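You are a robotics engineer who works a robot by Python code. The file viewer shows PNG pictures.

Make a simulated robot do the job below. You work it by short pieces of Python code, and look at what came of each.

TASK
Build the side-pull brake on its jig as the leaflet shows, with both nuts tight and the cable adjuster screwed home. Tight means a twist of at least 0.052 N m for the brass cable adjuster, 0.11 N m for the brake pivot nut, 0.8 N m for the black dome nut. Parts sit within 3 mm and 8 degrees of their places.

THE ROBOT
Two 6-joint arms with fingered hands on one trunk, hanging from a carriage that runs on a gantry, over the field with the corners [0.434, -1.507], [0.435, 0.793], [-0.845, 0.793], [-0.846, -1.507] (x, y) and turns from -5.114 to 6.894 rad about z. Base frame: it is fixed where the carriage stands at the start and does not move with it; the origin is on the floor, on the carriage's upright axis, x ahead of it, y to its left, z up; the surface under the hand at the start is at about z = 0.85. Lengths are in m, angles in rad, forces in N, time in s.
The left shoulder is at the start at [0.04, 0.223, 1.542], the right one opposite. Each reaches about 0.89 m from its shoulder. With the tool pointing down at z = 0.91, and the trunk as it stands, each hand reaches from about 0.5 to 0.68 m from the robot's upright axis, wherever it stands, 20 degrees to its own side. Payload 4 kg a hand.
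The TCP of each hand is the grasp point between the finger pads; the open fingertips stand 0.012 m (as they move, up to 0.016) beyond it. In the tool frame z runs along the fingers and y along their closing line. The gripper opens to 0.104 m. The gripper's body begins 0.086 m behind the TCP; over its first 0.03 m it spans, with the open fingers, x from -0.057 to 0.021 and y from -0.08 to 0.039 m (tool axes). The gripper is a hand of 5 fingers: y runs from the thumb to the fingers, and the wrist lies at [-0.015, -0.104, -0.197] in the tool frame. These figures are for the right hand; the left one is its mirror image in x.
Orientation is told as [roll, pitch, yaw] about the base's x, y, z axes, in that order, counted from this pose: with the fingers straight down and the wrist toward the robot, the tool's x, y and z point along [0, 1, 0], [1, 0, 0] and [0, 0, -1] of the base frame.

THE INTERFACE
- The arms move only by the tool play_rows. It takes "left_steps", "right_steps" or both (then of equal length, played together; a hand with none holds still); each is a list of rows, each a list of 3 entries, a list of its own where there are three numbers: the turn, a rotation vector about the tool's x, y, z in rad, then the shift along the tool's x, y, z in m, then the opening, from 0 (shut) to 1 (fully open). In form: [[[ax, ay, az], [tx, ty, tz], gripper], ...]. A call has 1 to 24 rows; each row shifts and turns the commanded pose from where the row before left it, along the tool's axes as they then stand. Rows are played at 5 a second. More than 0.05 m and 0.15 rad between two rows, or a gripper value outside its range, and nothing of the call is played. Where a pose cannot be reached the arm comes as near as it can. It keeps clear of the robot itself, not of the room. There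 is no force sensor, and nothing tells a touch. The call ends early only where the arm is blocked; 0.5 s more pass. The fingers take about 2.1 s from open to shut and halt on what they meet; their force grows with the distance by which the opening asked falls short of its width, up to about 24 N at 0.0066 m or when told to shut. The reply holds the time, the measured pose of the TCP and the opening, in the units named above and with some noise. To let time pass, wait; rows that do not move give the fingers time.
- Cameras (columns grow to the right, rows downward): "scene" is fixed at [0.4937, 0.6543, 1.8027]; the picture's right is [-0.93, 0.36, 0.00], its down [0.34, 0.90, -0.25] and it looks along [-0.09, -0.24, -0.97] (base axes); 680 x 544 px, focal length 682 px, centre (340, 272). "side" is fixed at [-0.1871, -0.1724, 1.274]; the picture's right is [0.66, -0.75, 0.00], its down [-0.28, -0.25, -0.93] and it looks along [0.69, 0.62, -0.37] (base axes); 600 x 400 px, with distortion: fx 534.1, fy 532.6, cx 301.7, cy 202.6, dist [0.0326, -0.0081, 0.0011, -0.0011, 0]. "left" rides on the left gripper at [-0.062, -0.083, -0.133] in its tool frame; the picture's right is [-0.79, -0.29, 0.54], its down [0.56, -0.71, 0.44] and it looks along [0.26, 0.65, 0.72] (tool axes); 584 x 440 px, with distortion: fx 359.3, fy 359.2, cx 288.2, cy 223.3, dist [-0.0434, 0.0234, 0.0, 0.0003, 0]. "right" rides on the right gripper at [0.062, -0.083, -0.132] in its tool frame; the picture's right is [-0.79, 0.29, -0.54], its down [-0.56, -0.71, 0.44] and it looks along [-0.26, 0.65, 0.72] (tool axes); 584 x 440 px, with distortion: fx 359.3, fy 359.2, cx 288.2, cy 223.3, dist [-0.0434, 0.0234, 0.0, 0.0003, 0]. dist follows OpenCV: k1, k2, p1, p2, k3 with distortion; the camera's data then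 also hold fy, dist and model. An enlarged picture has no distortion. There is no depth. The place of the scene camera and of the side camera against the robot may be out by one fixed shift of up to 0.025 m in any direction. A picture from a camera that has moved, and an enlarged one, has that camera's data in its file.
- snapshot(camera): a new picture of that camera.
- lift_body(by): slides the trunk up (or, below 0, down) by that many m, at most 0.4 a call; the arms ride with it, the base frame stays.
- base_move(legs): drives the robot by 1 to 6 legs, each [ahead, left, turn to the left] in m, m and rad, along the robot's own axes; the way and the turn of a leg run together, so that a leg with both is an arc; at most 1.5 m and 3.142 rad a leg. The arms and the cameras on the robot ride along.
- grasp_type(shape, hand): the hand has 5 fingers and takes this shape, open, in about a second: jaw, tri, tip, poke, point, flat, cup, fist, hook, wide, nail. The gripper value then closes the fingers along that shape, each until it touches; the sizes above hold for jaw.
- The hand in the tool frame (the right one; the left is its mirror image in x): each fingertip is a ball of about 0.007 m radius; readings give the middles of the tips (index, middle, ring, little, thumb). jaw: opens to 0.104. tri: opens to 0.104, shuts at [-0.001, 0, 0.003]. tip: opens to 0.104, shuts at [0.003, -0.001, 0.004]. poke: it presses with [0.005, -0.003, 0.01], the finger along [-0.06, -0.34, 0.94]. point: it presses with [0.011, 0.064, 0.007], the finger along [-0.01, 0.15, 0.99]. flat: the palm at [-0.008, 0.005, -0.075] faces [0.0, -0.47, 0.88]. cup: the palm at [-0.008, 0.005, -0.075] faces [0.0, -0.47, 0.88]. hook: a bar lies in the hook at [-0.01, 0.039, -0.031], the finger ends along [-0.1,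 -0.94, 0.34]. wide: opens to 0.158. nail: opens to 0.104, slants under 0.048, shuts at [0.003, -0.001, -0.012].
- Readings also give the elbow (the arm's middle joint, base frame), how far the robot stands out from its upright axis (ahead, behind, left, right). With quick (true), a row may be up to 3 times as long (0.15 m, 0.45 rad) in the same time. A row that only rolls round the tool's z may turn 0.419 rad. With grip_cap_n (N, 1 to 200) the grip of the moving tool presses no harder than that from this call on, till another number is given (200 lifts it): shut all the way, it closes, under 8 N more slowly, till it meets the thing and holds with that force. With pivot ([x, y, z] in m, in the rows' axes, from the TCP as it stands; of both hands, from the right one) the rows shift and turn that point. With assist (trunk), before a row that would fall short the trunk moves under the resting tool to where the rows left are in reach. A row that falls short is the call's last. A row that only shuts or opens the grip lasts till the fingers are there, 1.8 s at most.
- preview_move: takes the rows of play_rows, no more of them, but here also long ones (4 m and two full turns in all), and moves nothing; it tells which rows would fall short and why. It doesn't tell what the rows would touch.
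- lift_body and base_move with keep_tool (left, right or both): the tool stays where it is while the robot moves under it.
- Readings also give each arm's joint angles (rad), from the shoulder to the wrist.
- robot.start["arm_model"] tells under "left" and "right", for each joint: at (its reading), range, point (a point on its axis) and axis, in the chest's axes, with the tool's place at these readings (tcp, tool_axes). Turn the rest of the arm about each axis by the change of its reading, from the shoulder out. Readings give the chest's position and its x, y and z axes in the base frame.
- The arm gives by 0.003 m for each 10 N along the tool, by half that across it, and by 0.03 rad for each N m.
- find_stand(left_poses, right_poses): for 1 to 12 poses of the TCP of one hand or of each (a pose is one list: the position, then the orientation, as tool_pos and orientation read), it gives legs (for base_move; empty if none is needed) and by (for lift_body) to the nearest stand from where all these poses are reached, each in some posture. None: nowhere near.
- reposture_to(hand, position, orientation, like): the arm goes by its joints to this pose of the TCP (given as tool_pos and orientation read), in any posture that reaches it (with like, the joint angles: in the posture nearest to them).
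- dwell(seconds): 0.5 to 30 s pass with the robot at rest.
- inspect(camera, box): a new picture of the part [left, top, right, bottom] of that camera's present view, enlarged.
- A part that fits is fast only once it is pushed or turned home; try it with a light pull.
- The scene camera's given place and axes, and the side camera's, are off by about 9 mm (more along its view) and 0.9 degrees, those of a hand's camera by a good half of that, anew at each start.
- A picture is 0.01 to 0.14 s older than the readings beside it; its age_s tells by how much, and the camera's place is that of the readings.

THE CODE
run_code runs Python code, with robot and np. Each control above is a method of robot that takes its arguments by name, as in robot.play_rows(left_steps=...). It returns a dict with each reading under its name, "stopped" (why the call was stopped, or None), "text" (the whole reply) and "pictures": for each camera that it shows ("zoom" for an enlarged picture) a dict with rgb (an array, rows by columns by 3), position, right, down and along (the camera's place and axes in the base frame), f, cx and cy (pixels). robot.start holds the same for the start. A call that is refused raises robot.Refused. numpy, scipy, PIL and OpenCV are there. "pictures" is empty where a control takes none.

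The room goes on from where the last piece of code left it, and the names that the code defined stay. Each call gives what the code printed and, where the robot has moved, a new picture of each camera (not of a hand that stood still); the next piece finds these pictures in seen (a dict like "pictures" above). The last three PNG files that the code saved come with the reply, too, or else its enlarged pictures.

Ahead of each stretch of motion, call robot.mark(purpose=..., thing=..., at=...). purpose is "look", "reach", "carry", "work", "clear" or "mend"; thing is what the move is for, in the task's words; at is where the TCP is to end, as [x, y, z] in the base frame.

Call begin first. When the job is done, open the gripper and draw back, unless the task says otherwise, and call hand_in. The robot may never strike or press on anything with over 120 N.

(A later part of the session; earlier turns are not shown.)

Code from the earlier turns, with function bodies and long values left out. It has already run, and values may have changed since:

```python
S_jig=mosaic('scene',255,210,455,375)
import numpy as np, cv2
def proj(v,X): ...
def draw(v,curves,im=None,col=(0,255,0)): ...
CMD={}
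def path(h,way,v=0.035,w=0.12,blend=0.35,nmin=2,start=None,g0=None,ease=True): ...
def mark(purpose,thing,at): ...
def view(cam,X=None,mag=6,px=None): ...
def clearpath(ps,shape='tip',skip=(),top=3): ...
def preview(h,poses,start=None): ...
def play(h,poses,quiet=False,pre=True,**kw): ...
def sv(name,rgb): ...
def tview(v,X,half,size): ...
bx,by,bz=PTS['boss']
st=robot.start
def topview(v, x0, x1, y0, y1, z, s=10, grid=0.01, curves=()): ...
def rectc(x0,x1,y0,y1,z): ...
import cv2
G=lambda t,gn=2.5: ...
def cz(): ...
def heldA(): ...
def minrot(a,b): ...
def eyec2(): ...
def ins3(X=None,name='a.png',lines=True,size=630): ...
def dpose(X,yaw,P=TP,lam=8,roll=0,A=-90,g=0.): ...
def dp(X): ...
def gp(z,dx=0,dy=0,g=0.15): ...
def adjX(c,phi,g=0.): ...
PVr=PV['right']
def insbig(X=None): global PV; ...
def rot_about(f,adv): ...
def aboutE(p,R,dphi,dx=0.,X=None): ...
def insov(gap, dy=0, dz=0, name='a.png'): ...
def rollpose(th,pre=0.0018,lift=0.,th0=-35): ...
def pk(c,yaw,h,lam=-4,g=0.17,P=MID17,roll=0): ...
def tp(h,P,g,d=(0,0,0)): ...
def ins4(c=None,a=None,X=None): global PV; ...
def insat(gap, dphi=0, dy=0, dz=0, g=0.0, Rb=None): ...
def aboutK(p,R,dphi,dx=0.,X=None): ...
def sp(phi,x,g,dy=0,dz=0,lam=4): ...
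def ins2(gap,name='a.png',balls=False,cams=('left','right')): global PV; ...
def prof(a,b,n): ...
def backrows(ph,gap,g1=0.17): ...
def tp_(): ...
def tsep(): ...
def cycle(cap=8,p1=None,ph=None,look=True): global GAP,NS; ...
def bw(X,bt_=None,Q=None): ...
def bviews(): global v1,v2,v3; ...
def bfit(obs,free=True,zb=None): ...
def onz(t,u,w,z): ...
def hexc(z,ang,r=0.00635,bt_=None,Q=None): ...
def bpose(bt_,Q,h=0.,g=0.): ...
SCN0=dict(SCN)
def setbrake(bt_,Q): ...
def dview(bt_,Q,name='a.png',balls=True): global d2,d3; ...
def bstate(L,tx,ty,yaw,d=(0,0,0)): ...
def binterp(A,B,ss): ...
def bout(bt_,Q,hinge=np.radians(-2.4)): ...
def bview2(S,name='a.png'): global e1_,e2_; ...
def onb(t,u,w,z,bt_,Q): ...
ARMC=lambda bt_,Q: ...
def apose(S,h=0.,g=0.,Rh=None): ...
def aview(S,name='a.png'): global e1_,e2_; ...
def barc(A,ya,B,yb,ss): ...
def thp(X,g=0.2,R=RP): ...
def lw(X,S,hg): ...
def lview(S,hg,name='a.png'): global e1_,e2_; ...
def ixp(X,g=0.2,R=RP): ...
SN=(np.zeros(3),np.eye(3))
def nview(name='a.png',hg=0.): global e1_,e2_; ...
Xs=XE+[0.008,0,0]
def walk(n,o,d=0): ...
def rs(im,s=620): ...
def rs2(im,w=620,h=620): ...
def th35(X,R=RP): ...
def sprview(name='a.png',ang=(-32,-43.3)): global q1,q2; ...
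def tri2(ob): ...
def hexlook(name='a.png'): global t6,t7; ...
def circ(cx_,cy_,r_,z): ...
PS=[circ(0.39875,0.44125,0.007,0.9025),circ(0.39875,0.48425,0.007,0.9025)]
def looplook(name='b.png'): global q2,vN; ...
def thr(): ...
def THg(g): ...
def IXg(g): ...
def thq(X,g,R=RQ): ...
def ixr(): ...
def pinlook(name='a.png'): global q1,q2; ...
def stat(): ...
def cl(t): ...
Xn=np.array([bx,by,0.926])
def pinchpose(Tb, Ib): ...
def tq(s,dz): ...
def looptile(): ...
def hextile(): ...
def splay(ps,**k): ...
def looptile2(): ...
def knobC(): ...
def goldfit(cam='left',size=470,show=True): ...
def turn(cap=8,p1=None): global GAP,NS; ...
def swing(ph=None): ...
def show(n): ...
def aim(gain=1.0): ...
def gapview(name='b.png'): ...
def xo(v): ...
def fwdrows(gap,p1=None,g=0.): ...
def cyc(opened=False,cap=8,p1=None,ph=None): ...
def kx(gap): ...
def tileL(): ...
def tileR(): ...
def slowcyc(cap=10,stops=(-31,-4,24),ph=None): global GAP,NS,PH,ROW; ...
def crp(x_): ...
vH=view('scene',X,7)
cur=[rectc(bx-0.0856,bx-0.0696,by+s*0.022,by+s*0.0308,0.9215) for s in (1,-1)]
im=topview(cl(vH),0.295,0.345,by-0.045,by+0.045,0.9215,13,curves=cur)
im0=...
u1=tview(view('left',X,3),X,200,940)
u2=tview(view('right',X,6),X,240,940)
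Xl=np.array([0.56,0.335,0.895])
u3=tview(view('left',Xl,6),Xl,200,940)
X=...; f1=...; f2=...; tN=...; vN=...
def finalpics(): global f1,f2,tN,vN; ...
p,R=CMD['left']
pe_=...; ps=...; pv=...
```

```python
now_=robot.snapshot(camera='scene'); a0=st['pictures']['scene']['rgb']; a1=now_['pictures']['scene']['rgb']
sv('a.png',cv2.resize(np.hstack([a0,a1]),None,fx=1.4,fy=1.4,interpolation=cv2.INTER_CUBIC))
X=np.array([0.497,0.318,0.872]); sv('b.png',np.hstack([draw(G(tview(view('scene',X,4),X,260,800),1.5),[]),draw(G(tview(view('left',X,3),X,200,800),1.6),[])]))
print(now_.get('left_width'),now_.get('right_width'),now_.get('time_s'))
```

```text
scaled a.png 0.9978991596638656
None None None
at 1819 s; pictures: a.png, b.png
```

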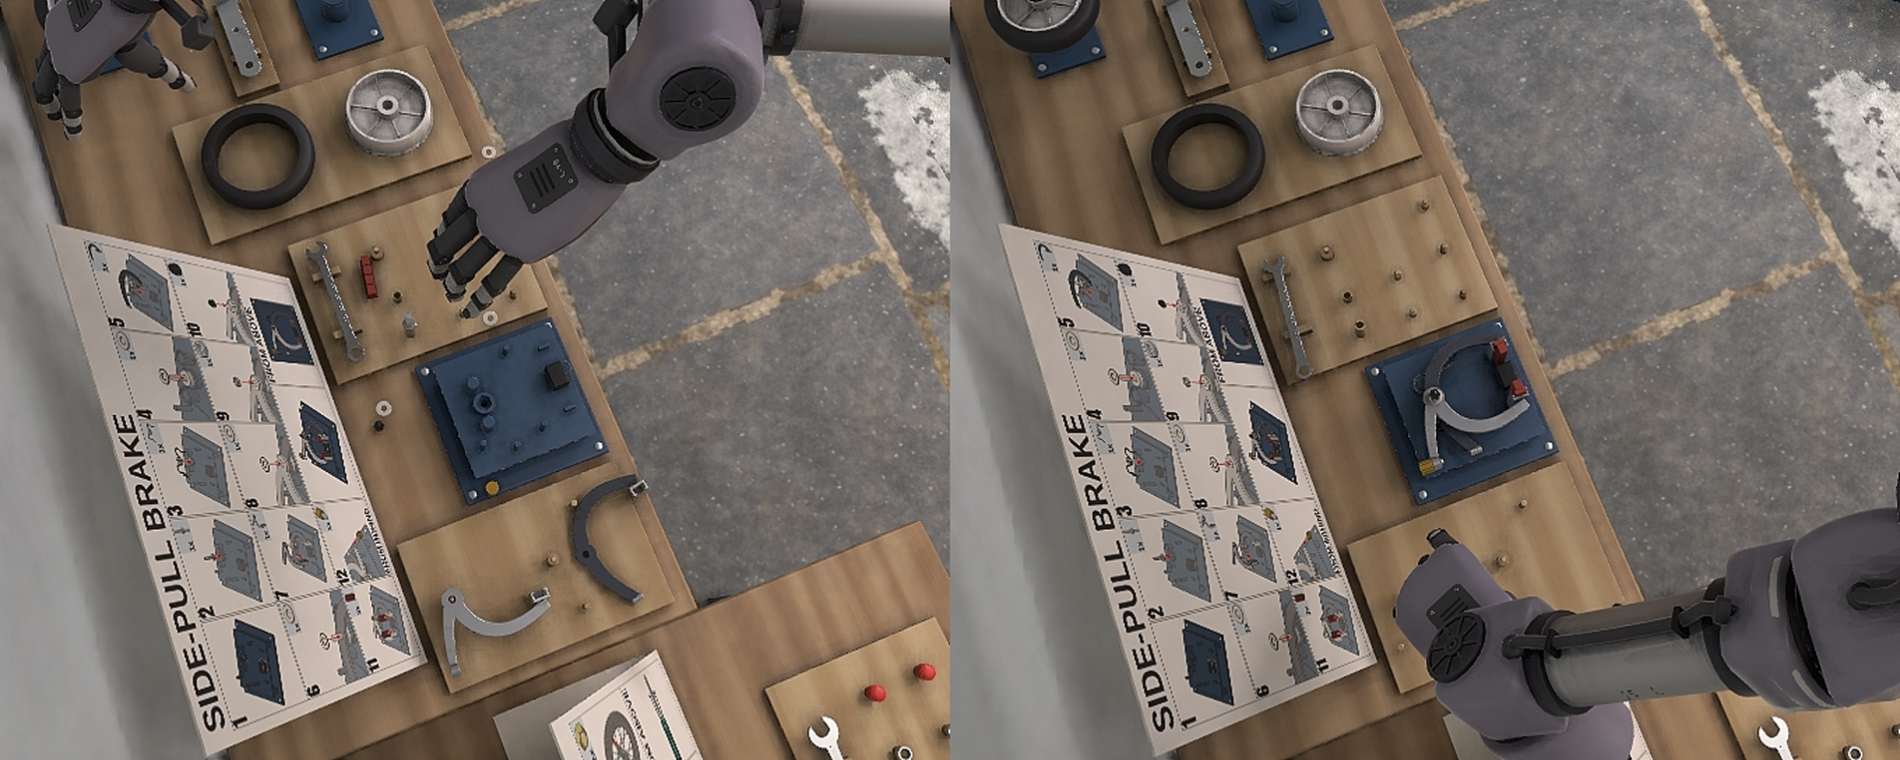

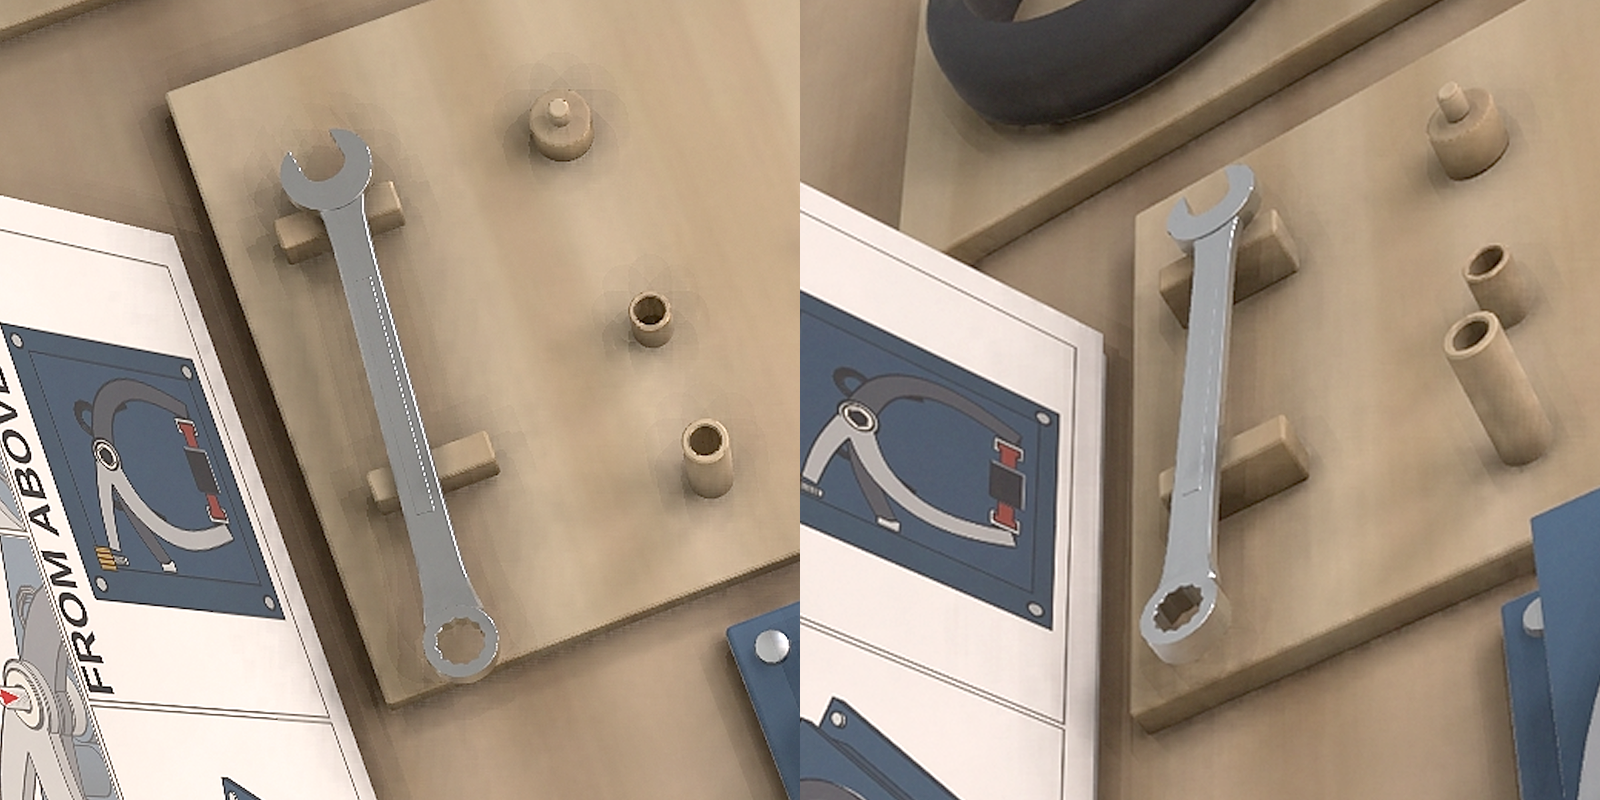

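Request:
hand_in()

```text
Handed in.
```

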